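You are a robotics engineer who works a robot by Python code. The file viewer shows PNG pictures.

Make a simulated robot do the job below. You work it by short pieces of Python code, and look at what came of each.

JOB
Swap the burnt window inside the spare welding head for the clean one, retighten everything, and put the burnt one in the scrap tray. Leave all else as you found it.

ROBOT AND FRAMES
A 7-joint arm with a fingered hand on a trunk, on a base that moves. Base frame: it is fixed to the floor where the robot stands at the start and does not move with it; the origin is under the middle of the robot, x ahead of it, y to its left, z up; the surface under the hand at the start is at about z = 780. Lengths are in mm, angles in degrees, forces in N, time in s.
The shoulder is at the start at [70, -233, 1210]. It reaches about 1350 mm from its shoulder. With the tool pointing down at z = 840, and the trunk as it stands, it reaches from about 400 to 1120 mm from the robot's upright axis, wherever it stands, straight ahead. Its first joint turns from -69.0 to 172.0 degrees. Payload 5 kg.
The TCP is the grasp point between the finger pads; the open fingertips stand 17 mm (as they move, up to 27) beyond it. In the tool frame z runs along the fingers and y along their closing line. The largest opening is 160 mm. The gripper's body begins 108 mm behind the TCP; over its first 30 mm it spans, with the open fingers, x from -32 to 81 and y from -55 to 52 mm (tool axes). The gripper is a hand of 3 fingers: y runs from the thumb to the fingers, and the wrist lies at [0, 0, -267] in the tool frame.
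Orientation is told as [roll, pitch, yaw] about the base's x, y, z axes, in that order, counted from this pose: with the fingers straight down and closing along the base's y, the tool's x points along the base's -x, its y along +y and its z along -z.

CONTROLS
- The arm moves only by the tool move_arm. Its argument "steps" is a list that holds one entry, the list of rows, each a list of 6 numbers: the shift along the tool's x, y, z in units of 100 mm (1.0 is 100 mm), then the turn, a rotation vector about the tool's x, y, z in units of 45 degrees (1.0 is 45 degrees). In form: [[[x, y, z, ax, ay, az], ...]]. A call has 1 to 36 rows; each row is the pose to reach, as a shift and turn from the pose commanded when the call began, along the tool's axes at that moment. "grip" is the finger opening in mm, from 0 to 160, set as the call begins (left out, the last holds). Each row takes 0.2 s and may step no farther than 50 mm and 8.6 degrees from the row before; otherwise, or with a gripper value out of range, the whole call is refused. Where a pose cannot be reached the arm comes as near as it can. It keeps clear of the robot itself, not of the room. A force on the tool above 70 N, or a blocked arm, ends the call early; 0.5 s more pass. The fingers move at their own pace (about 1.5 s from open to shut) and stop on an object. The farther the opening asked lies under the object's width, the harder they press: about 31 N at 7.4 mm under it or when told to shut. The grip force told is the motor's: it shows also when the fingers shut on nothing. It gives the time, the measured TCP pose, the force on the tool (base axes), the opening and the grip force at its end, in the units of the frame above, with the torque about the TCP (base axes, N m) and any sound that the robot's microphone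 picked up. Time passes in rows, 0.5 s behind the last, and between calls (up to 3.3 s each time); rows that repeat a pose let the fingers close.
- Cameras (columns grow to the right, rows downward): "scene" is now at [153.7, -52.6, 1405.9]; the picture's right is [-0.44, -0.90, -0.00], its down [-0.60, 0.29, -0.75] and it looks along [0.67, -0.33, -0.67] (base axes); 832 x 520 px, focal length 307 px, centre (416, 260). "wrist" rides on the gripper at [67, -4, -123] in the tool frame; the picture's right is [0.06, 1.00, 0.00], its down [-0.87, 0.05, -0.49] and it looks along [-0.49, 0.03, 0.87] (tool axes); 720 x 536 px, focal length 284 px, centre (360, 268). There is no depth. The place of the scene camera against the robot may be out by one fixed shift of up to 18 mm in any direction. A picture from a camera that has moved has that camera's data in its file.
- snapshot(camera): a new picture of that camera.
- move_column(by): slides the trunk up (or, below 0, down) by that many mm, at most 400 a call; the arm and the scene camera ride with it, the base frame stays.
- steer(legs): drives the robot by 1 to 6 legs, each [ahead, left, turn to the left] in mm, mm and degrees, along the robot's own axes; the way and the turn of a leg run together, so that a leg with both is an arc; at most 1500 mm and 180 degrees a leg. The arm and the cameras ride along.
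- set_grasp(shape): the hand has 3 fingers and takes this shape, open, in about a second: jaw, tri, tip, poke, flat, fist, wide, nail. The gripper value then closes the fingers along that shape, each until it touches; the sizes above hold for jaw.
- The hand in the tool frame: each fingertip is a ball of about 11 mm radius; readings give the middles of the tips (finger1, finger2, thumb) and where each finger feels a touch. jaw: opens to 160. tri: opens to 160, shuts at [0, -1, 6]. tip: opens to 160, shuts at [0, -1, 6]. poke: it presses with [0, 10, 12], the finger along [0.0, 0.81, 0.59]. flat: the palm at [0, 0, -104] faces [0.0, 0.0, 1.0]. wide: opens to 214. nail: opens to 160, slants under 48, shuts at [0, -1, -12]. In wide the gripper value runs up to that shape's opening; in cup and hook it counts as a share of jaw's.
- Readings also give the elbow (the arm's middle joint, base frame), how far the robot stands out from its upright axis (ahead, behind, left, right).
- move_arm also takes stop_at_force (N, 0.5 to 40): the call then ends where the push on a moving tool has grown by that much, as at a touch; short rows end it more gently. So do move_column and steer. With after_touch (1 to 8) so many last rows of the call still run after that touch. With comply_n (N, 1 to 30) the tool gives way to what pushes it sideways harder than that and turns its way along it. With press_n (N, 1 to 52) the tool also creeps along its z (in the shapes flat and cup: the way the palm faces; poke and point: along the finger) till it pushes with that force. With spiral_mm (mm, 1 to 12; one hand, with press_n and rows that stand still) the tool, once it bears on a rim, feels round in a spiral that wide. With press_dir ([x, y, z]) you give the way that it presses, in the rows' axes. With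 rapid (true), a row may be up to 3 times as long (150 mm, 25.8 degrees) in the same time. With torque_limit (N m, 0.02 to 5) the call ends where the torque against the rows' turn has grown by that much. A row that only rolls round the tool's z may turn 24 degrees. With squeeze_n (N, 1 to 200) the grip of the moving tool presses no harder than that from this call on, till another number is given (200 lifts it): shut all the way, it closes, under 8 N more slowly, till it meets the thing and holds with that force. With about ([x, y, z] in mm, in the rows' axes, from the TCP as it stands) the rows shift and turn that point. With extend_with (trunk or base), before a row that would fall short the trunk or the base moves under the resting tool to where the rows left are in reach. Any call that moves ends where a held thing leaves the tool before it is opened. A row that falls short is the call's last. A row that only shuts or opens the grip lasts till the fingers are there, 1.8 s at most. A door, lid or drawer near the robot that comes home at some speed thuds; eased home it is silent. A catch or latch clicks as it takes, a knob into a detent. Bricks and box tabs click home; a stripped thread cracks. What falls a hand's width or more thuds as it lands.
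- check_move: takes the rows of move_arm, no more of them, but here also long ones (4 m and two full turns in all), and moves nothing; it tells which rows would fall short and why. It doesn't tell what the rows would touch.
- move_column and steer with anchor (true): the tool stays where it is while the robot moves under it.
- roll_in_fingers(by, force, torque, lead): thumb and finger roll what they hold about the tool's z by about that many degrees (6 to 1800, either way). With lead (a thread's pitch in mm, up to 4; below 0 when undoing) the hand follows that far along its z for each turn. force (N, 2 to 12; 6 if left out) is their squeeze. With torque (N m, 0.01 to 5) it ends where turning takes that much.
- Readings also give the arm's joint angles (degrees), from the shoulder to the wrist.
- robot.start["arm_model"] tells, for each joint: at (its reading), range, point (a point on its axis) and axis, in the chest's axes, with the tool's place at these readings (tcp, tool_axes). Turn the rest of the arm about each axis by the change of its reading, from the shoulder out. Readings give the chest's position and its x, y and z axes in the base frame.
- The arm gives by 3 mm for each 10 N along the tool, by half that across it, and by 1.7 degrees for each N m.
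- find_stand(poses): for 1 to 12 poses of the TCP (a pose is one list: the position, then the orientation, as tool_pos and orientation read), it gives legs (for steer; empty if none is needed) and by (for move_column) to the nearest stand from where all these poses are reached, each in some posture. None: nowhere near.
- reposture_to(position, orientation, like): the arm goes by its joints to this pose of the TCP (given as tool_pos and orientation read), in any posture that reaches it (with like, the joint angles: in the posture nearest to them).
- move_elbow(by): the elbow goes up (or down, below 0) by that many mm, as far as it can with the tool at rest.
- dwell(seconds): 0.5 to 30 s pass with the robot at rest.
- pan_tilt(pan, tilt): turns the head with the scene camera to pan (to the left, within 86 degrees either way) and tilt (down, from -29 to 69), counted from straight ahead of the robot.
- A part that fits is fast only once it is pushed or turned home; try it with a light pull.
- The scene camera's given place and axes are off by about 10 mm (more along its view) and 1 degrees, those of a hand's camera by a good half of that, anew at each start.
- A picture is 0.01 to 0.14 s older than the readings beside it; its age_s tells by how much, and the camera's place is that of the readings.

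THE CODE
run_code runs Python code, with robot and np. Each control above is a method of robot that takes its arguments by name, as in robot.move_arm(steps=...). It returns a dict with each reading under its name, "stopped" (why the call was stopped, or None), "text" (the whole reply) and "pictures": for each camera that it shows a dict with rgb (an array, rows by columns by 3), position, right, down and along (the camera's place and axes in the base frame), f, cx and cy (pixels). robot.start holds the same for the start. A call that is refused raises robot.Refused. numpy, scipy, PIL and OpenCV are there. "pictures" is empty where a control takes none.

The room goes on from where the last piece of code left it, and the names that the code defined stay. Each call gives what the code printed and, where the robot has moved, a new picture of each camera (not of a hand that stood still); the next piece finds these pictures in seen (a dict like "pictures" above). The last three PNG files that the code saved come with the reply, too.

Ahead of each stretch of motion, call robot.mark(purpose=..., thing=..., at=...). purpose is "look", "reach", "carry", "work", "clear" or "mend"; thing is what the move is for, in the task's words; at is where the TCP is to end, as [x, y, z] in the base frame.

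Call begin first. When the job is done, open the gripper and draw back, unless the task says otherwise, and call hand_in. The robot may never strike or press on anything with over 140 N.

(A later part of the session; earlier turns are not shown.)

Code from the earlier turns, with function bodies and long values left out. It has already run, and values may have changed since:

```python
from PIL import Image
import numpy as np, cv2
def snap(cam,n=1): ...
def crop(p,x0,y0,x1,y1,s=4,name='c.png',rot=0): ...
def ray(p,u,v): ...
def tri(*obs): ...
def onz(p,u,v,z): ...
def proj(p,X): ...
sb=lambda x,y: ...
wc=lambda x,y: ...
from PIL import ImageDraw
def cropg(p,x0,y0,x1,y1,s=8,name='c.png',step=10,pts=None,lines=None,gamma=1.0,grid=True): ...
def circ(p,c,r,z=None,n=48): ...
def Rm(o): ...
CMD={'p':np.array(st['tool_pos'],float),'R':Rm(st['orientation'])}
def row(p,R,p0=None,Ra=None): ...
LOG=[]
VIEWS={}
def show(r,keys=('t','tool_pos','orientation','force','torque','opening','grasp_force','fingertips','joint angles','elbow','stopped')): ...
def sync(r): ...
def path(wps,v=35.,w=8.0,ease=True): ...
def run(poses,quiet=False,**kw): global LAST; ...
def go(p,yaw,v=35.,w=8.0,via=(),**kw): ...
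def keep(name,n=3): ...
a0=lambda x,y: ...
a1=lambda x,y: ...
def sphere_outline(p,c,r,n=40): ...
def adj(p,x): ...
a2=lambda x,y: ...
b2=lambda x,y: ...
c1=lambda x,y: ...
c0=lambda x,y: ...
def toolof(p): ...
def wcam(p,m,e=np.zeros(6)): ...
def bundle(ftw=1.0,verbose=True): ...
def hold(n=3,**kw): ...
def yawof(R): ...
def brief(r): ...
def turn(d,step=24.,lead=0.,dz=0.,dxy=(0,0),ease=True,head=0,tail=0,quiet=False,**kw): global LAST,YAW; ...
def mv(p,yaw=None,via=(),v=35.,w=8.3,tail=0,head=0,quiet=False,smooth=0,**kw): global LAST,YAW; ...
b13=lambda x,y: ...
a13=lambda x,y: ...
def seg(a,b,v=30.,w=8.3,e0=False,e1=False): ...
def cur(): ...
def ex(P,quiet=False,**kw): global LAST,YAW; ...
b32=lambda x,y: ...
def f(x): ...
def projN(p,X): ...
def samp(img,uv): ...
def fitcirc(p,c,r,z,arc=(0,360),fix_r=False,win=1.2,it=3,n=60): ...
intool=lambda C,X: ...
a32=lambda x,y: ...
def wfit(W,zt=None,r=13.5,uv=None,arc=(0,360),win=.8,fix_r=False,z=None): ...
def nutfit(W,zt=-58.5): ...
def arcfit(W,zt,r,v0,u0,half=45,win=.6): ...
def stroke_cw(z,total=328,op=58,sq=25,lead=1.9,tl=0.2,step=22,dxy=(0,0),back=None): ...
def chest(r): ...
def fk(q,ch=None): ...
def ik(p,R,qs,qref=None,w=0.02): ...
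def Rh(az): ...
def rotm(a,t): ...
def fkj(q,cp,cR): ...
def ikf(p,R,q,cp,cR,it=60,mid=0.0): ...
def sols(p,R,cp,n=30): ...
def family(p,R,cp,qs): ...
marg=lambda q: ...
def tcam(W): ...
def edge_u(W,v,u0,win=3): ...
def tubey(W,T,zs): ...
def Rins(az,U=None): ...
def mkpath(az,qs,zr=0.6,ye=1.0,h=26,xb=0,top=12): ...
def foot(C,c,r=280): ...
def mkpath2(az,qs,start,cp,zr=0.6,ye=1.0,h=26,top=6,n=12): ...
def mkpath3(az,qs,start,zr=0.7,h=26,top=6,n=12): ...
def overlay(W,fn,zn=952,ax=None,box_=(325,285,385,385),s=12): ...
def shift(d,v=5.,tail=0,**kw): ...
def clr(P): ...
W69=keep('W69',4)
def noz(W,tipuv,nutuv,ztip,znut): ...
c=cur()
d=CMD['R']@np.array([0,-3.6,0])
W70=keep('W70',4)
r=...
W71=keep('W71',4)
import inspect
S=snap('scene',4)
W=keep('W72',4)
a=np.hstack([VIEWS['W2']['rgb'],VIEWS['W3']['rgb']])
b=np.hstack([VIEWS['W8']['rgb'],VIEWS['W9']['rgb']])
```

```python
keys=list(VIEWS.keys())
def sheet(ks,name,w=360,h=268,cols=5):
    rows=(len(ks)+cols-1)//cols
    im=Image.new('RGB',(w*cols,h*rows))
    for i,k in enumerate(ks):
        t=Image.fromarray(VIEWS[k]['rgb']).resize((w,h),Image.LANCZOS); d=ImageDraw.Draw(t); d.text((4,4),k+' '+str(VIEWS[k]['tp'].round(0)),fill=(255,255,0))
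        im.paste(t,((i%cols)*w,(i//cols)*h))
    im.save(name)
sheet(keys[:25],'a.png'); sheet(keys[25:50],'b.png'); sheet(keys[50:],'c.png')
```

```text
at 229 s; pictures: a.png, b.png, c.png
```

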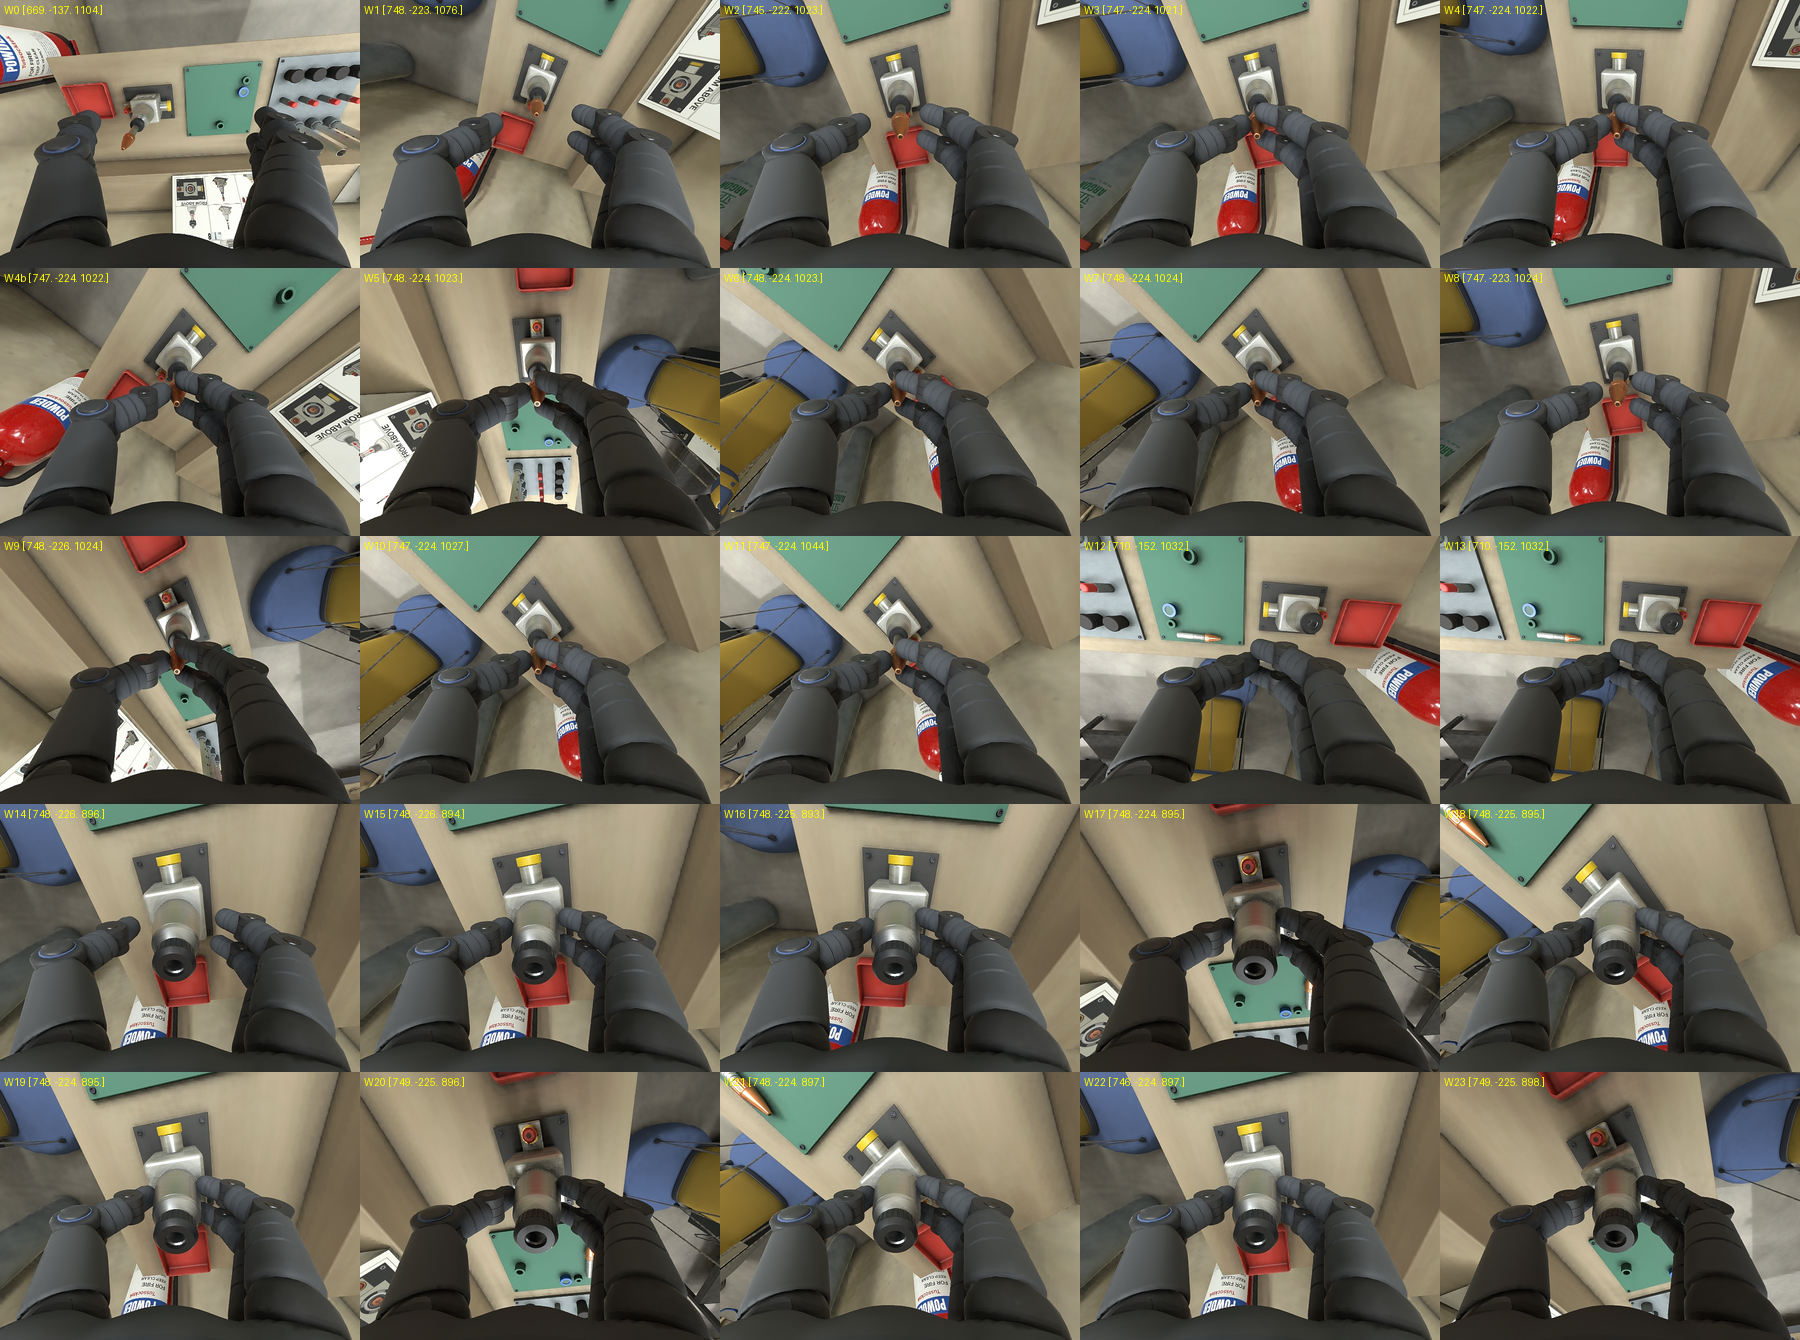

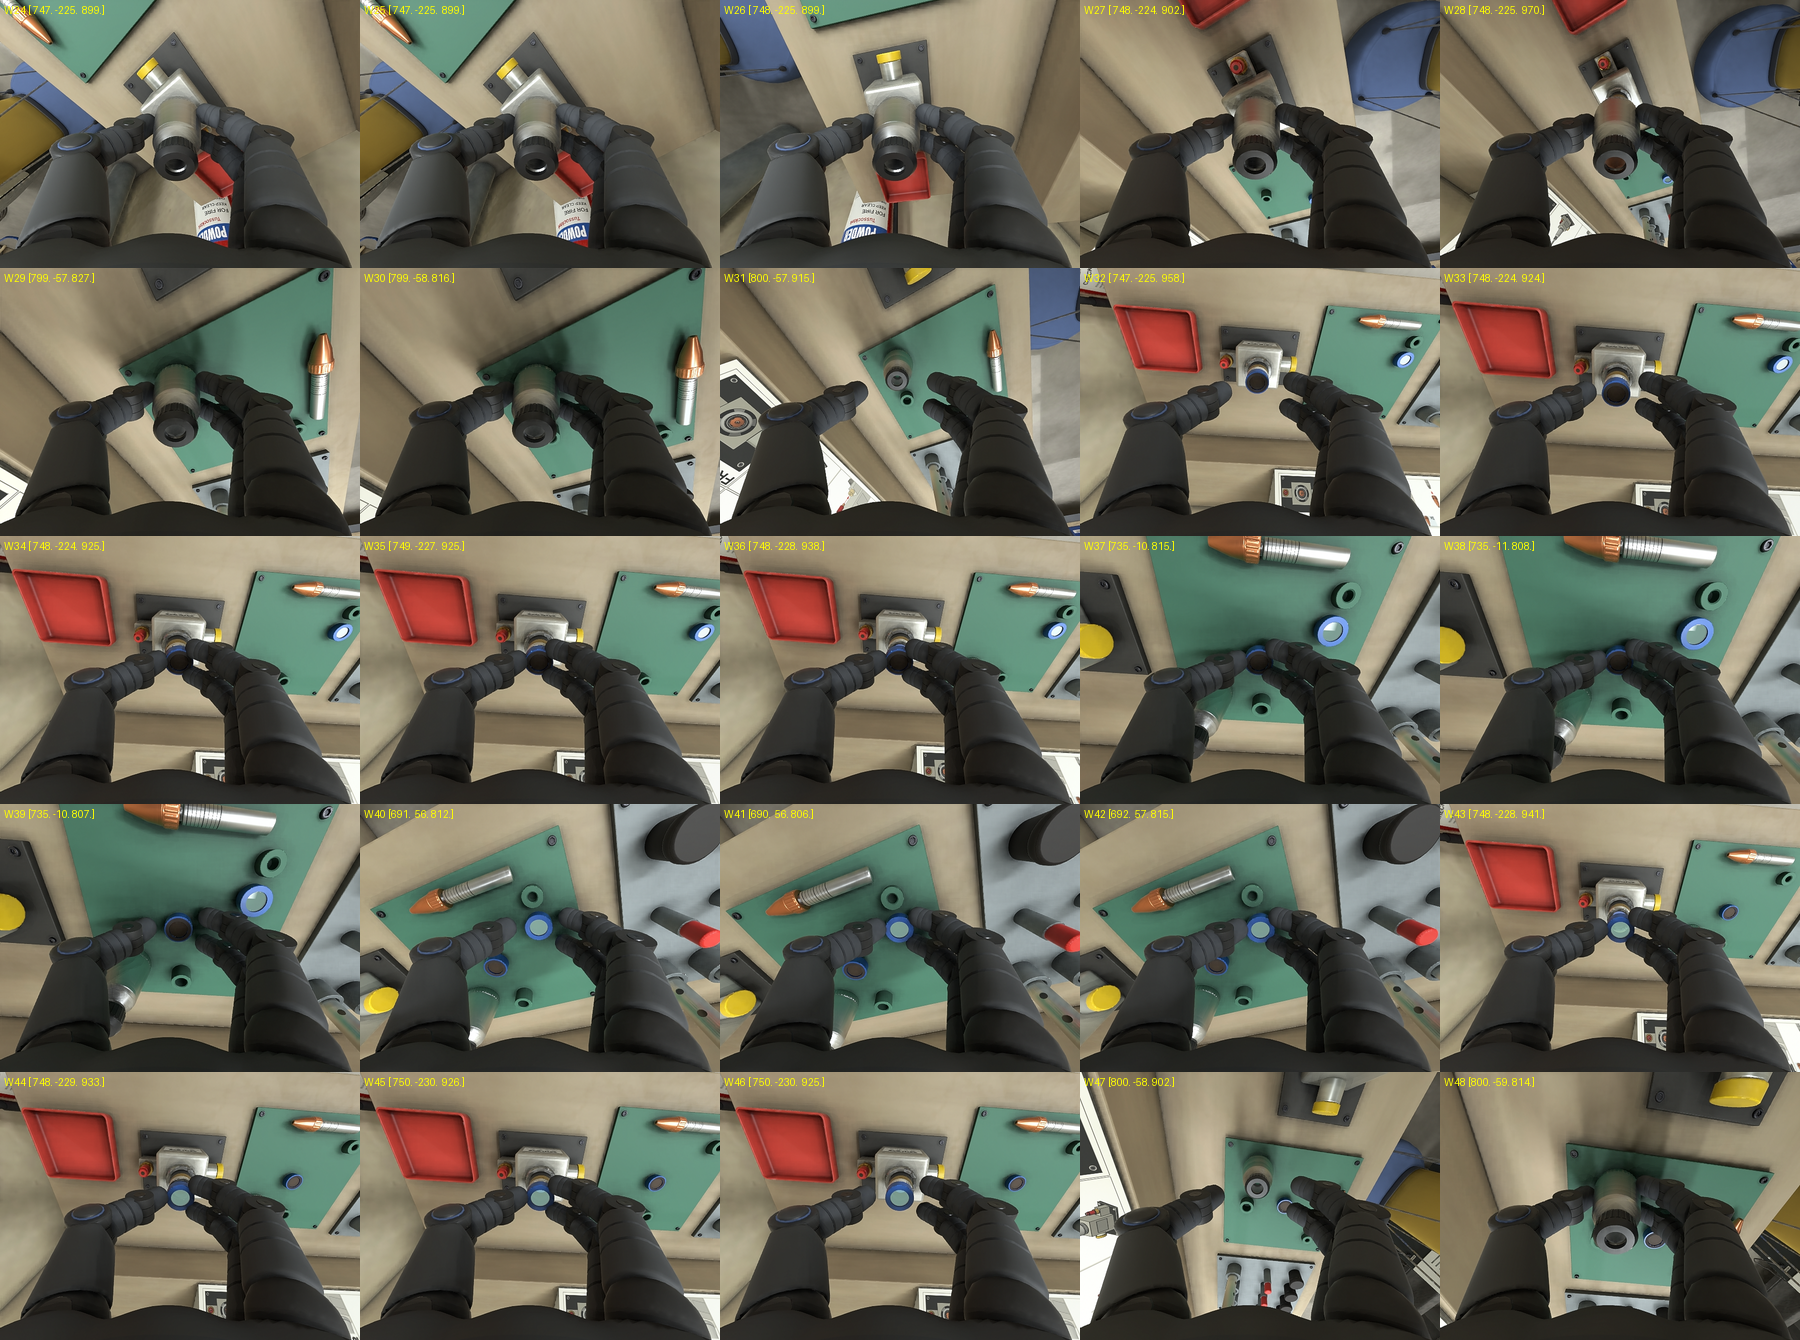

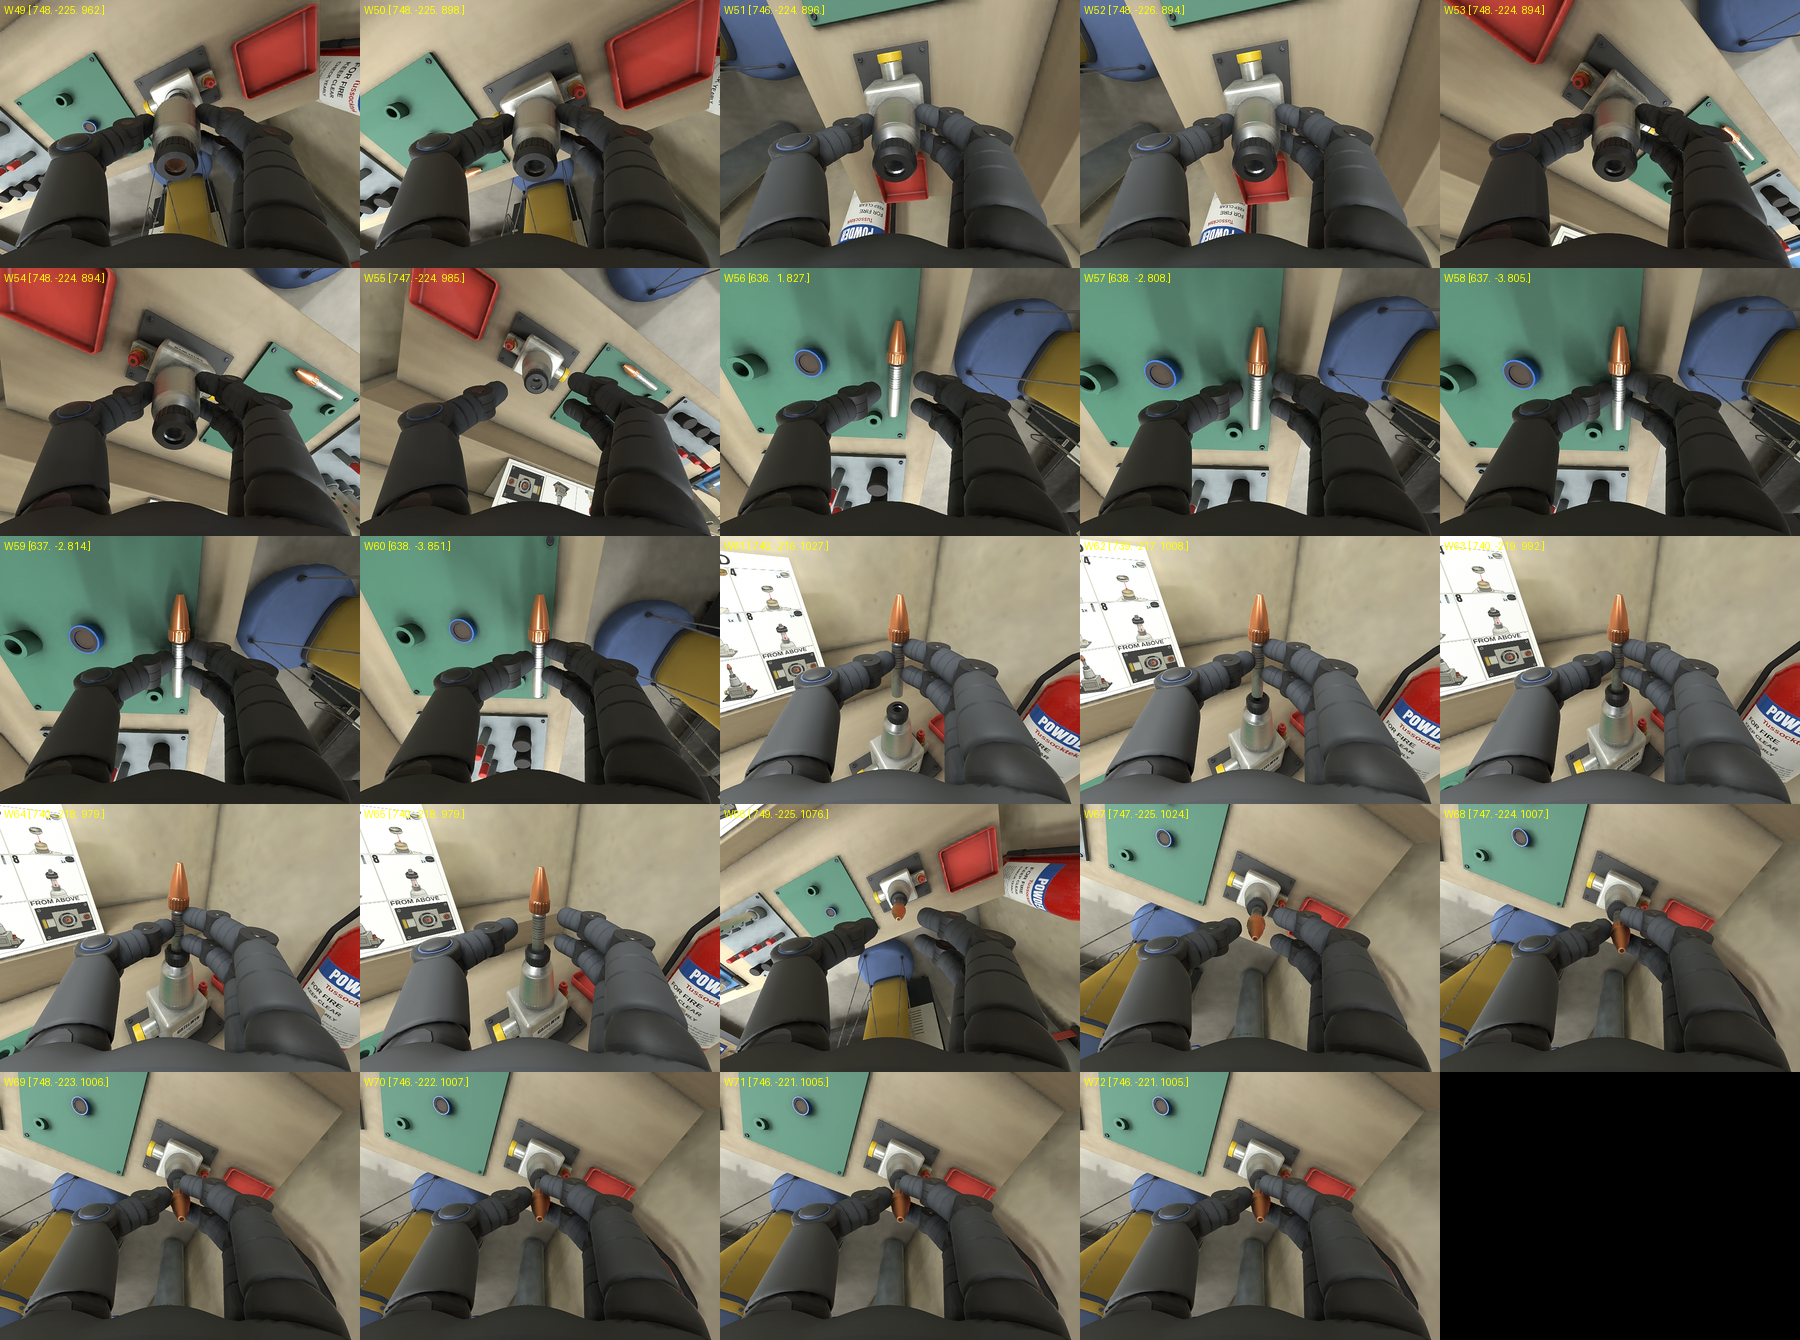

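```python
cropg(VIEWS['W65'],290,100,430,420,4,'a.png',step=20,gamma=0.7)
cropg(VIEWS['W61'],0,0,240,340,4,'b.png',step=20,gamma=1.3)
cropg(VIEWS['W39'],100,0,600,90,3,'c.png',step=20)
for k in ['W60','W61','W62','W63','W64','W65','W66','W67','W68','W69','W70','W71']:
    print(k,VIEWS[k]['tp'])
```

```text
W60 [638.3  -2.8 851.3]
W61 [ 740.2 -216.2 1026.7]
W62 [ 738.7 -217.  1008.2]
W63 [ 739.6 -218.6  992. ]
W64 [ 739.9 -218.3  979.1]
W65 [ 740.  -218.1  979. ]
W66 [ 748.7 -224.8 1076.2]
W67 [ 747.4 -224.8 1024.1]
W68 [ 747.  -223.9 1006.7]
W69 [ 748.4 -223.3 1006.3]
W70 [ 746.2 -221.9 1006.8]
W71 [ 745.7 -220.6 1005. ]
at 229 s; pictures: a.png, b.png, c.png
```

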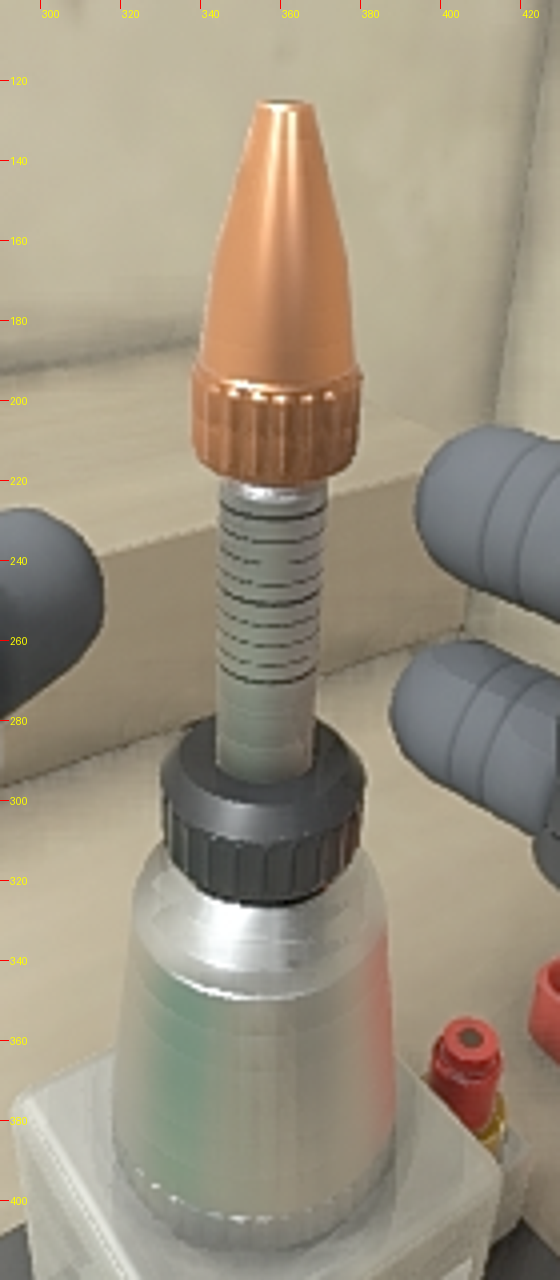

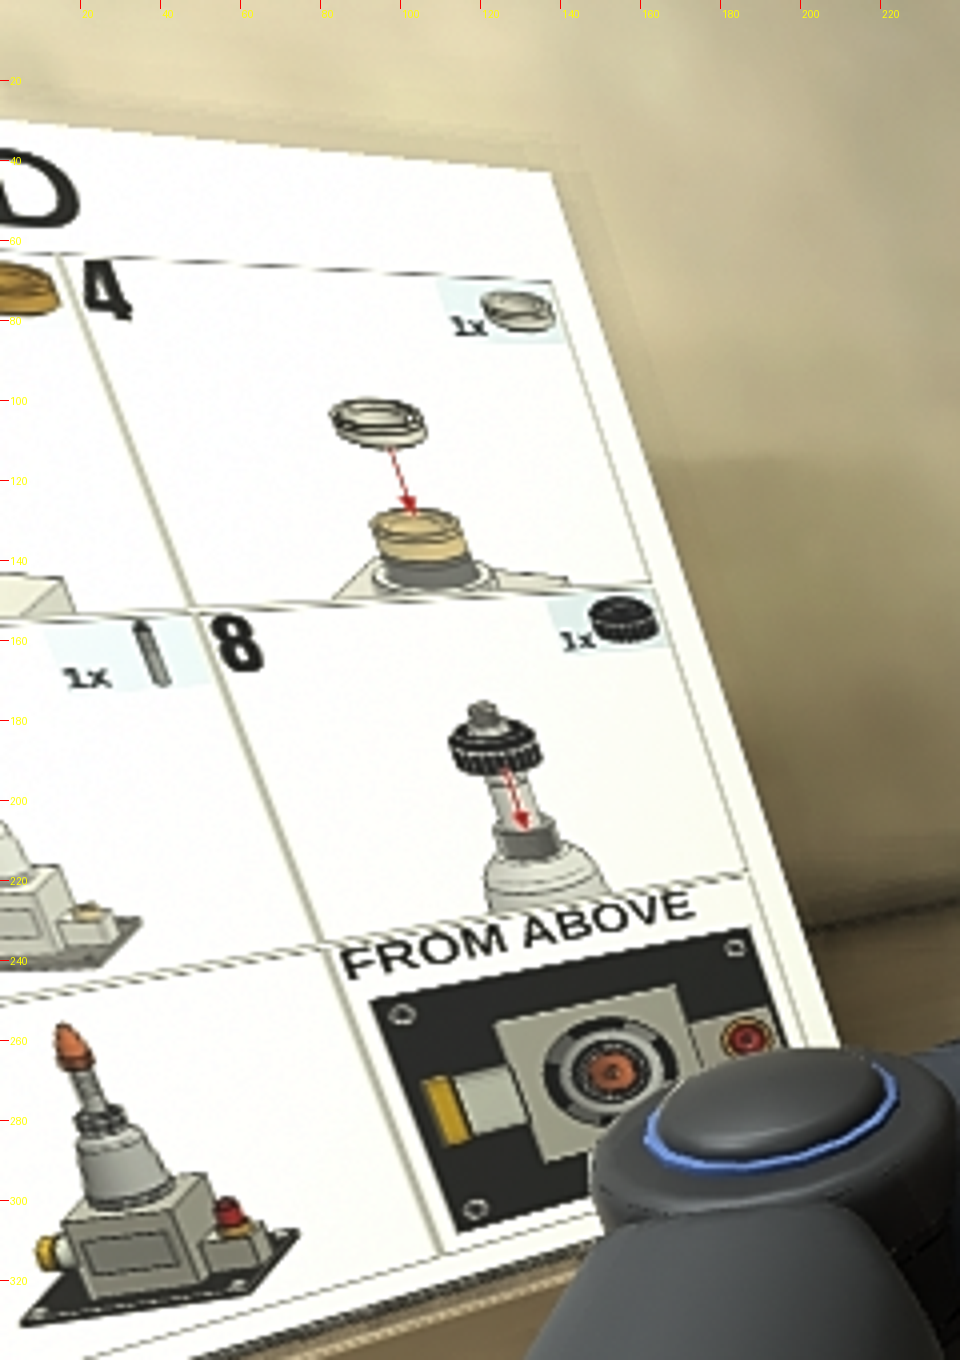

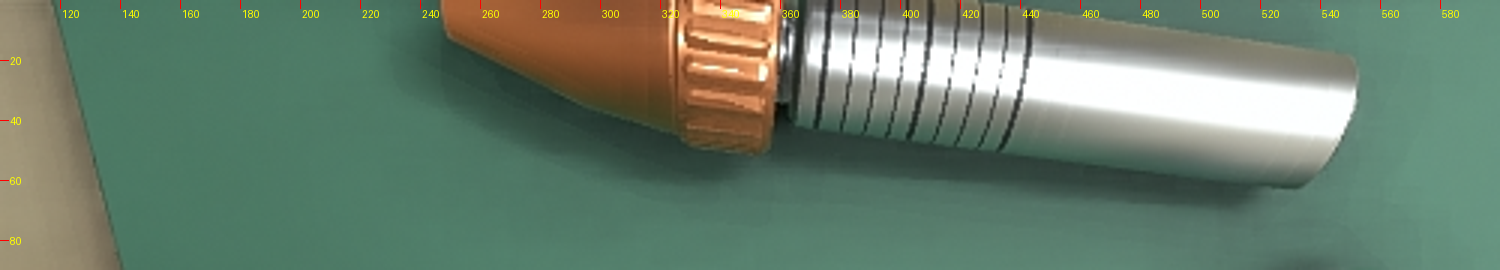

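```python
robot.mark(purpose="mend",thing="tube in the spare welding head",at=[745.7,-221.1,1008.0])
r=shift([0,0,1008.0-CMD['p'][2]],v=2.2,tail=3)
W=keep('W73',3)
print(r['fingertips'],r['touch'])
a=np.hstack([VIEWS[k]['rgb'][170:340,290:430] for k in ['W70','W72','W73']])
Image.fromarray(a).resize((a.shape[1]*4,a.shape[0]*4),Image.BICUBIC).save('a.png')
```

```text
t 230.7 p [744.8, -221.4, 1007.3] o [-0.2, 0.1, -152.0] F [0.8, -1.0, -0.3] [0.6, -0.69, 0.02] T [-0.02, -0.07, 0.03] op 9.0 28.0 J7 -158.3 stop None {}
[[14.8, 11.8, 6.1], [-14.6, 13.8, 5.3], [0.5, -14.9, 4.1]] [[8.7, 8.2, 6.0], [-8.6, 8.8, 4.6], [-1.1, -6.3, 4.1]]
at 231 s; pictures: scene, wrist, a.png
```

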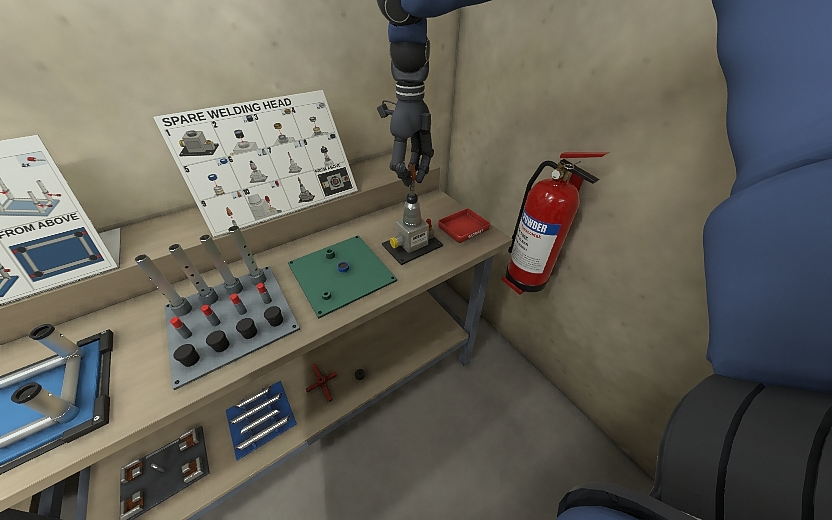

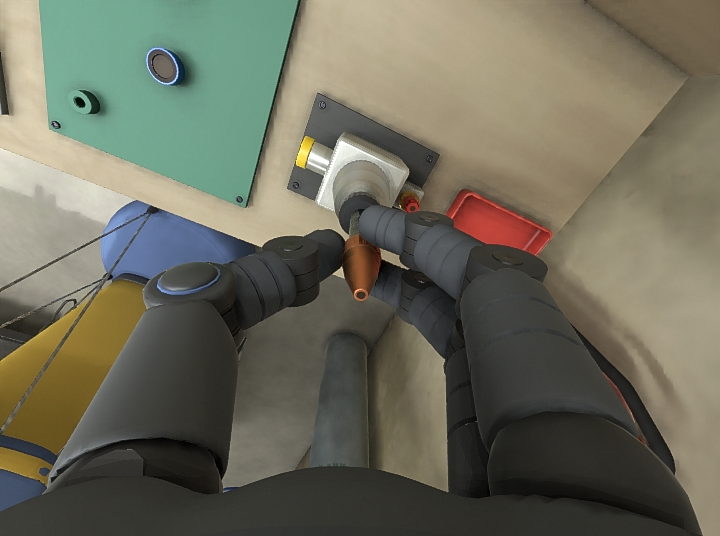

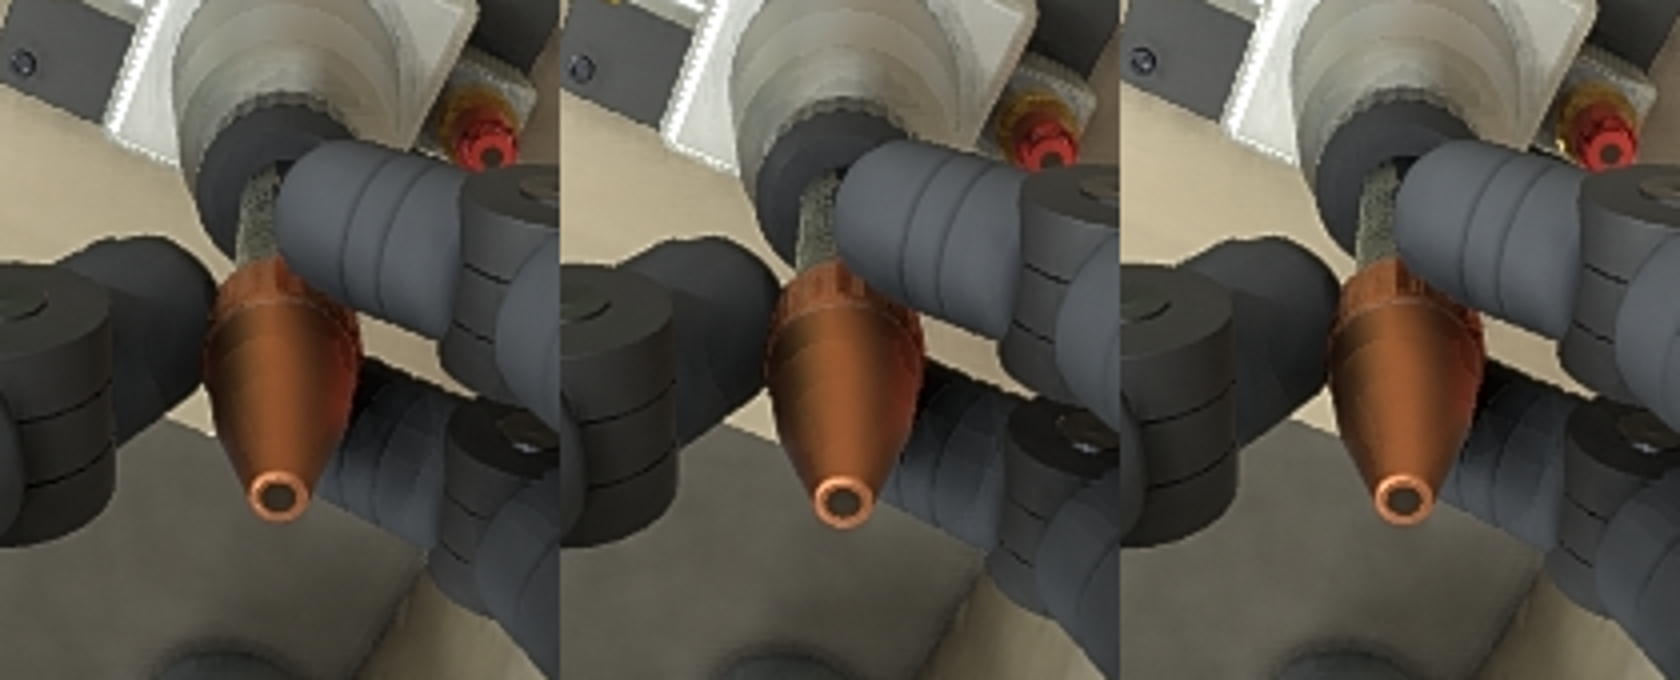

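```python
robot.mark(purpose="mend",thing="tube in the spare welding head",at=[745.7,-221.1,1009.5])
r=shift([0,0,1.5],v=0.8,tail=3)
W=keep('W74',3)
print(r['fingertips'],r['touch'])
a=np.hstack([VIEWS[k]['rgb'][170:340,290:430] for k in ['W72','W73','W74']])
Image.fromarray(a).resize((a.shape[1]*4,a.shape[0]*4),Image.BICUBIC).save('a.png')
```

```text
t 231.8 p [745.7, -221.7, 1008.9] o [-0.2, 0.1, -152.0] F [0.3, -1.2, 0.2] [0.46, -0.76, 0.13] T [-0.05, -0.08, 0.01] op 9.0 28.2 J7 -158.5 stop None {}
[[14.8, 11.8, 6.1], [-14.6, 13.8, 5.3], [0.5, -14.9, 4.1]] [[8.8, 7.2, 6.1], [-8.6, 10.0, 5.5], [-2.0, -5.9, 4.2]]
at 232 s; pictures: scene, wrist, a.png
```

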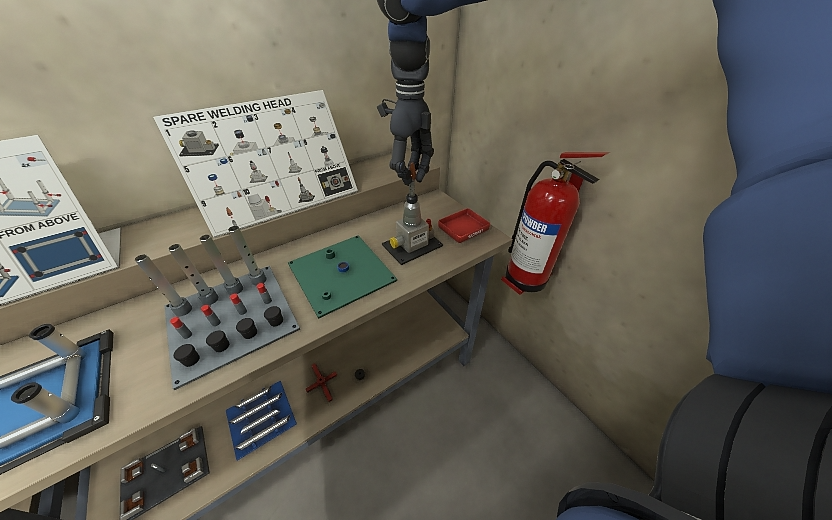

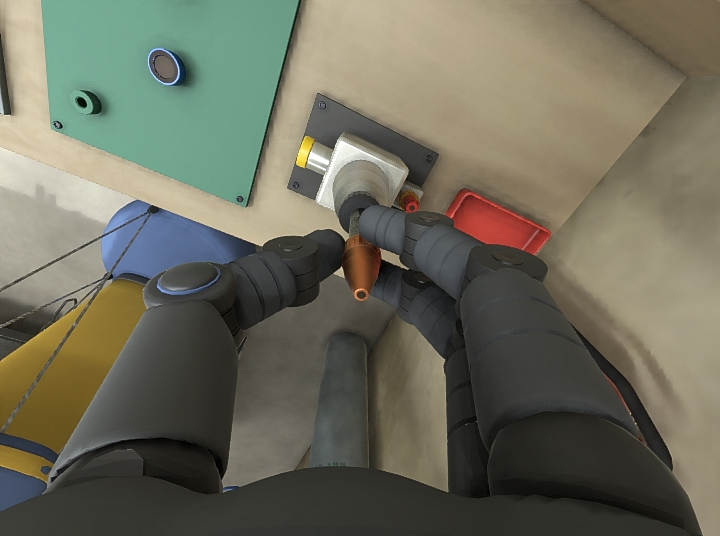

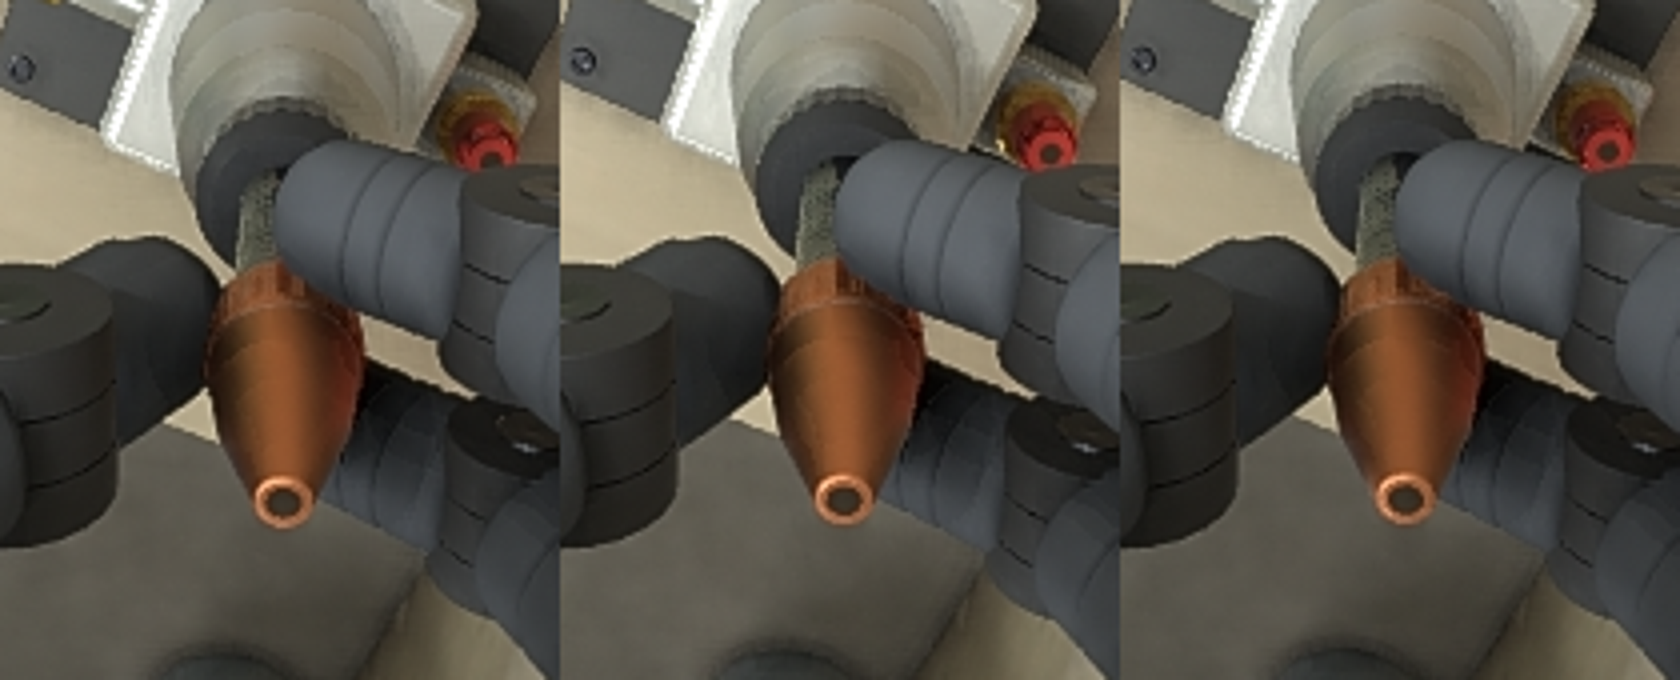

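```python
W=keep('W74',8)
cropg(W,325,180,395,310,10,'a.png',step=5,gamma=0.55)
cropg(VIEWS['W2'],325,180,395,290,10,'b.png',step=5,gamma=0.55)
cropg(VIEWS['W8'],325,180,395,290,10,'c.png',step=5,gamma=0.55)
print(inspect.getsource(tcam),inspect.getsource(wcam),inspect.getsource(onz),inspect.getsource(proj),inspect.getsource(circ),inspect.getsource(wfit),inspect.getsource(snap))
for r in LOG[:30]:
    print(r['t'],r['tool_pos'],r['orientation'],r['force'],r.get('mean force'),r['torque'],r['opening'],r['stopped'],{k:r[k] for k in r if 'sound' in k or 'heard' in k})
```

```text
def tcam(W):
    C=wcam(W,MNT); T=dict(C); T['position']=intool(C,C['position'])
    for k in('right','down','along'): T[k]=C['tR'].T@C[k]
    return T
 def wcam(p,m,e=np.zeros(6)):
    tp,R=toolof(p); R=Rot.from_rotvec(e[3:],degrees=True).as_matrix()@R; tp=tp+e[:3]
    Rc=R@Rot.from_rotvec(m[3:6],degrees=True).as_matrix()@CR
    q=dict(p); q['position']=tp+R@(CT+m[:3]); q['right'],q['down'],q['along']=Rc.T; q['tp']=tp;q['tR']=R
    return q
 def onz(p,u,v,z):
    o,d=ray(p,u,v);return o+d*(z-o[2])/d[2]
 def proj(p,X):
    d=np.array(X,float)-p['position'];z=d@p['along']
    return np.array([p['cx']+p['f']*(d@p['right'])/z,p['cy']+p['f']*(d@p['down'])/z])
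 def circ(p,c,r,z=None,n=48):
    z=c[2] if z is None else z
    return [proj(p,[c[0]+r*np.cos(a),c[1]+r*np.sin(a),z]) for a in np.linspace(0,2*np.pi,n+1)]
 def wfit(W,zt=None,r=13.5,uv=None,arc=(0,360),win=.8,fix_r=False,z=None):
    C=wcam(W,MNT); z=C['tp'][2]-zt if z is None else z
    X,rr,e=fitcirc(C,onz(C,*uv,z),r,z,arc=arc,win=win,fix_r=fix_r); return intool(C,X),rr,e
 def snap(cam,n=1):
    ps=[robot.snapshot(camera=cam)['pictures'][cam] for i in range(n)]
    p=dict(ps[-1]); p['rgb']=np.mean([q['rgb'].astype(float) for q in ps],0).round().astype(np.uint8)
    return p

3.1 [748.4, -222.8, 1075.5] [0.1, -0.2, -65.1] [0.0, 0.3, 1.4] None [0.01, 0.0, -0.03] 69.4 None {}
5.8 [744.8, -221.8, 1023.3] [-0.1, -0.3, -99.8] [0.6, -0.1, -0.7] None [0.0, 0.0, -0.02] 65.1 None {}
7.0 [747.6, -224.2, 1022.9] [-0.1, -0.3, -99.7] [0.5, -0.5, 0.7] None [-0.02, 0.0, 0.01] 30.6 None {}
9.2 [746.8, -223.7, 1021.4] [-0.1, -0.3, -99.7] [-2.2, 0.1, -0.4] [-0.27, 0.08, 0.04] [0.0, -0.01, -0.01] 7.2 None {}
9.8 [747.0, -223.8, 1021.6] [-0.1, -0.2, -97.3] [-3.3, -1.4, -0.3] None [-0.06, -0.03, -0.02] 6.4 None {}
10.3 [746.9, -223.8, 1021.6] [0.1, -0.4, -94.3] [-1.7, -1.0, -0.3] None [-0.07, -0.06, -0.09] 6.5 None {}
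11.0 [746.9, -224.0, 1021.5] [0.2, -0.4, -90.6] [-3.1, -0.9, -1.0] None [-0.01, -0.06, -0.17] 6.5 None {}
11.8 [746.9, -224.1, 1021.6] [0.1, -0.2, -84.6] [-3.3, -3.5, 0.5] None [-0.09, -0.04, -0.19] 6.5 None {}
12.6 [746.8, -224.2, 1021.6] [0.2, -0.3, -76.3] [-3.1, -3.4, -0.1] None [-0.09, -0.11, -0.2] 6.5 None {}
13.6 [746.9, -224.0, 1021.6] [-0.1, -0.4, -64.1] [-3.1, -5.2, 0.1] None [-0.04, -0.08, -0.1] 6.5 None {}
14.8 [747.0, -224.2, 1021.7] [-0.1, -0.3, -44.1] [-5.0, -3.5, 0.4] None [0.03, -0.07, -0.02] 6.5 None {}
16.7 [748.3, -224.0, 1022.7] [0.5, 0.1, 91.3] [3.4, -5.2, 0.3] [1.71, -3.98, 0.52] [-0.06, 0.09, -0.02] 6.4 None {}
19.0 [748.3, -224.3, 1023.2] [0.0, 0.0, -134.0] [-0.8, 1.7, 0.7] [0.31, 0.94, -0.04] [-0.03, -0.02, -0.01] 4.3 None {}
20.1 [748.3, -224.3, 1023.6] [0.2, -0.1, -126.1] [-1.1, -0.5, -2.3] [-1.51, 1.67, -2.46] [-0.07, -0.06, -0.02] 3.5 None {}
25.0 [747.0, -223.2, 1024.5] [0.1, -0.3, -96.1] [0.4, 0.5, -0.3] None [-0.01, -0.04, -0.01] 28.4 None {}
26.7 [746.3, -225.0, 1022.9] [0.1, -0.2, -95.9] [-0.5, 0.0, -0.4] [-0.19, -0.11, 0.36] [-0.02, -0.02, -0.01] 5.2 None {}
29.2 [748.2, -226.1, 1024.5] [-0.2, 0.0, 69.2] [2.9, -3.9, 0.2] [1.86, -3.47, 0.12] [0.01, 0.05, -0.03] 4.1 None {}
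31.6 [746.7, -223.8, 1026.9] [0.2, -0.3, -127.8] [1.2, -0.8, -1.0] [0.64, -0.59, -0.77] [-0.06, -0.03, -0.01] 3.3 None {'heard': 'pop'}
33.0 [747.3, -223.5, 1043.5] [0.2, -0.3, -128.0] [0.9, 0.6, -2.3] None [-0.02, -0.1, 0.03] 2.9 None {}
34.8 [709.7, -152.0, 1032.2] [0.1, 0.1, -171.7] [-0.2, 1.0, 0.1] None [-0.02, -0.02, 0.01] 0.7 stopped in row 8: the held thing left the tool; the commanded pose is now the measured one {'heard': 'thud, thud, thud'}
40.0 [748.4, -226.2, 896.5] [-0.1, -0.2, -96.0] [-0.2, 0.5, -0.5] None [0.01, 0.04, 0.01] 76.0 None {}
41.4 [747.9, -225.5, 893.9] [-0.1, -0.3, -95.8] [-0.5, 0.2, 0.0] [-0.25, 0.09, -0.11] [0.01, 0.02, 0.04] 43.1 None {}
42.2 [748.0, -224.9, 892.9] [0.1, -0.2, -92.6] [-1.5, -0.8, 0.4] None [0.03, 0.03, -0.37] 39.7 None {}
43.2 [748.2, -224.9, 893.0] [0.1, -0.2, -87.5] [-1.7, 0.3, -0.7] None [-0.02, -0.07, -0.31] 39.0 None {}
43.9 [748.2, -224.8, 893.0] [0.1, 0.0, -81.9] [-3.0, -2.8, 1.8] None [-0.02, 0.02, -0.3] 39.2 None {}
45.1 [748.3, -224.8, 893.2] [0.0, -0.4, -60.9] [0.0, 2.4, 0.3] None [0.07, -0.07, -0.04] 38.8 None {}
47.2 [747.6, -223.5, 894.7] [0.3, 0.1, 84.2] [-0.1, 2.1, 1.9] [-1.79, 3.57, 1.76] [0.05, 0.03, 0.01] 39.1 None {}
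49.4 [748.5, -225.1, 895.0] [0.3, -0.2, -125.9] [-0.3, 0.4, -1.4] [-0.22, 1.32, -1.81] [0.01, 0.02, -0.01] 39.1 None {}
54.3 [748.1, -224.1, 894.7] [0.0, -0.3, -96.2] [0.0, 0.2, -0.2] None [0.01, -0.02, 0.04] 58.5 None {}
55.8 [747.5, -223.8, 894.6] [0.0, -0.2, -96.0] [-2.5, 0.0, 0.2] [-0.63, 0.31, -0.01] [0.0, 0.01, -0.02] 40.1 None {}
at 232 s; pictures: a.png, b.png, c.png
```

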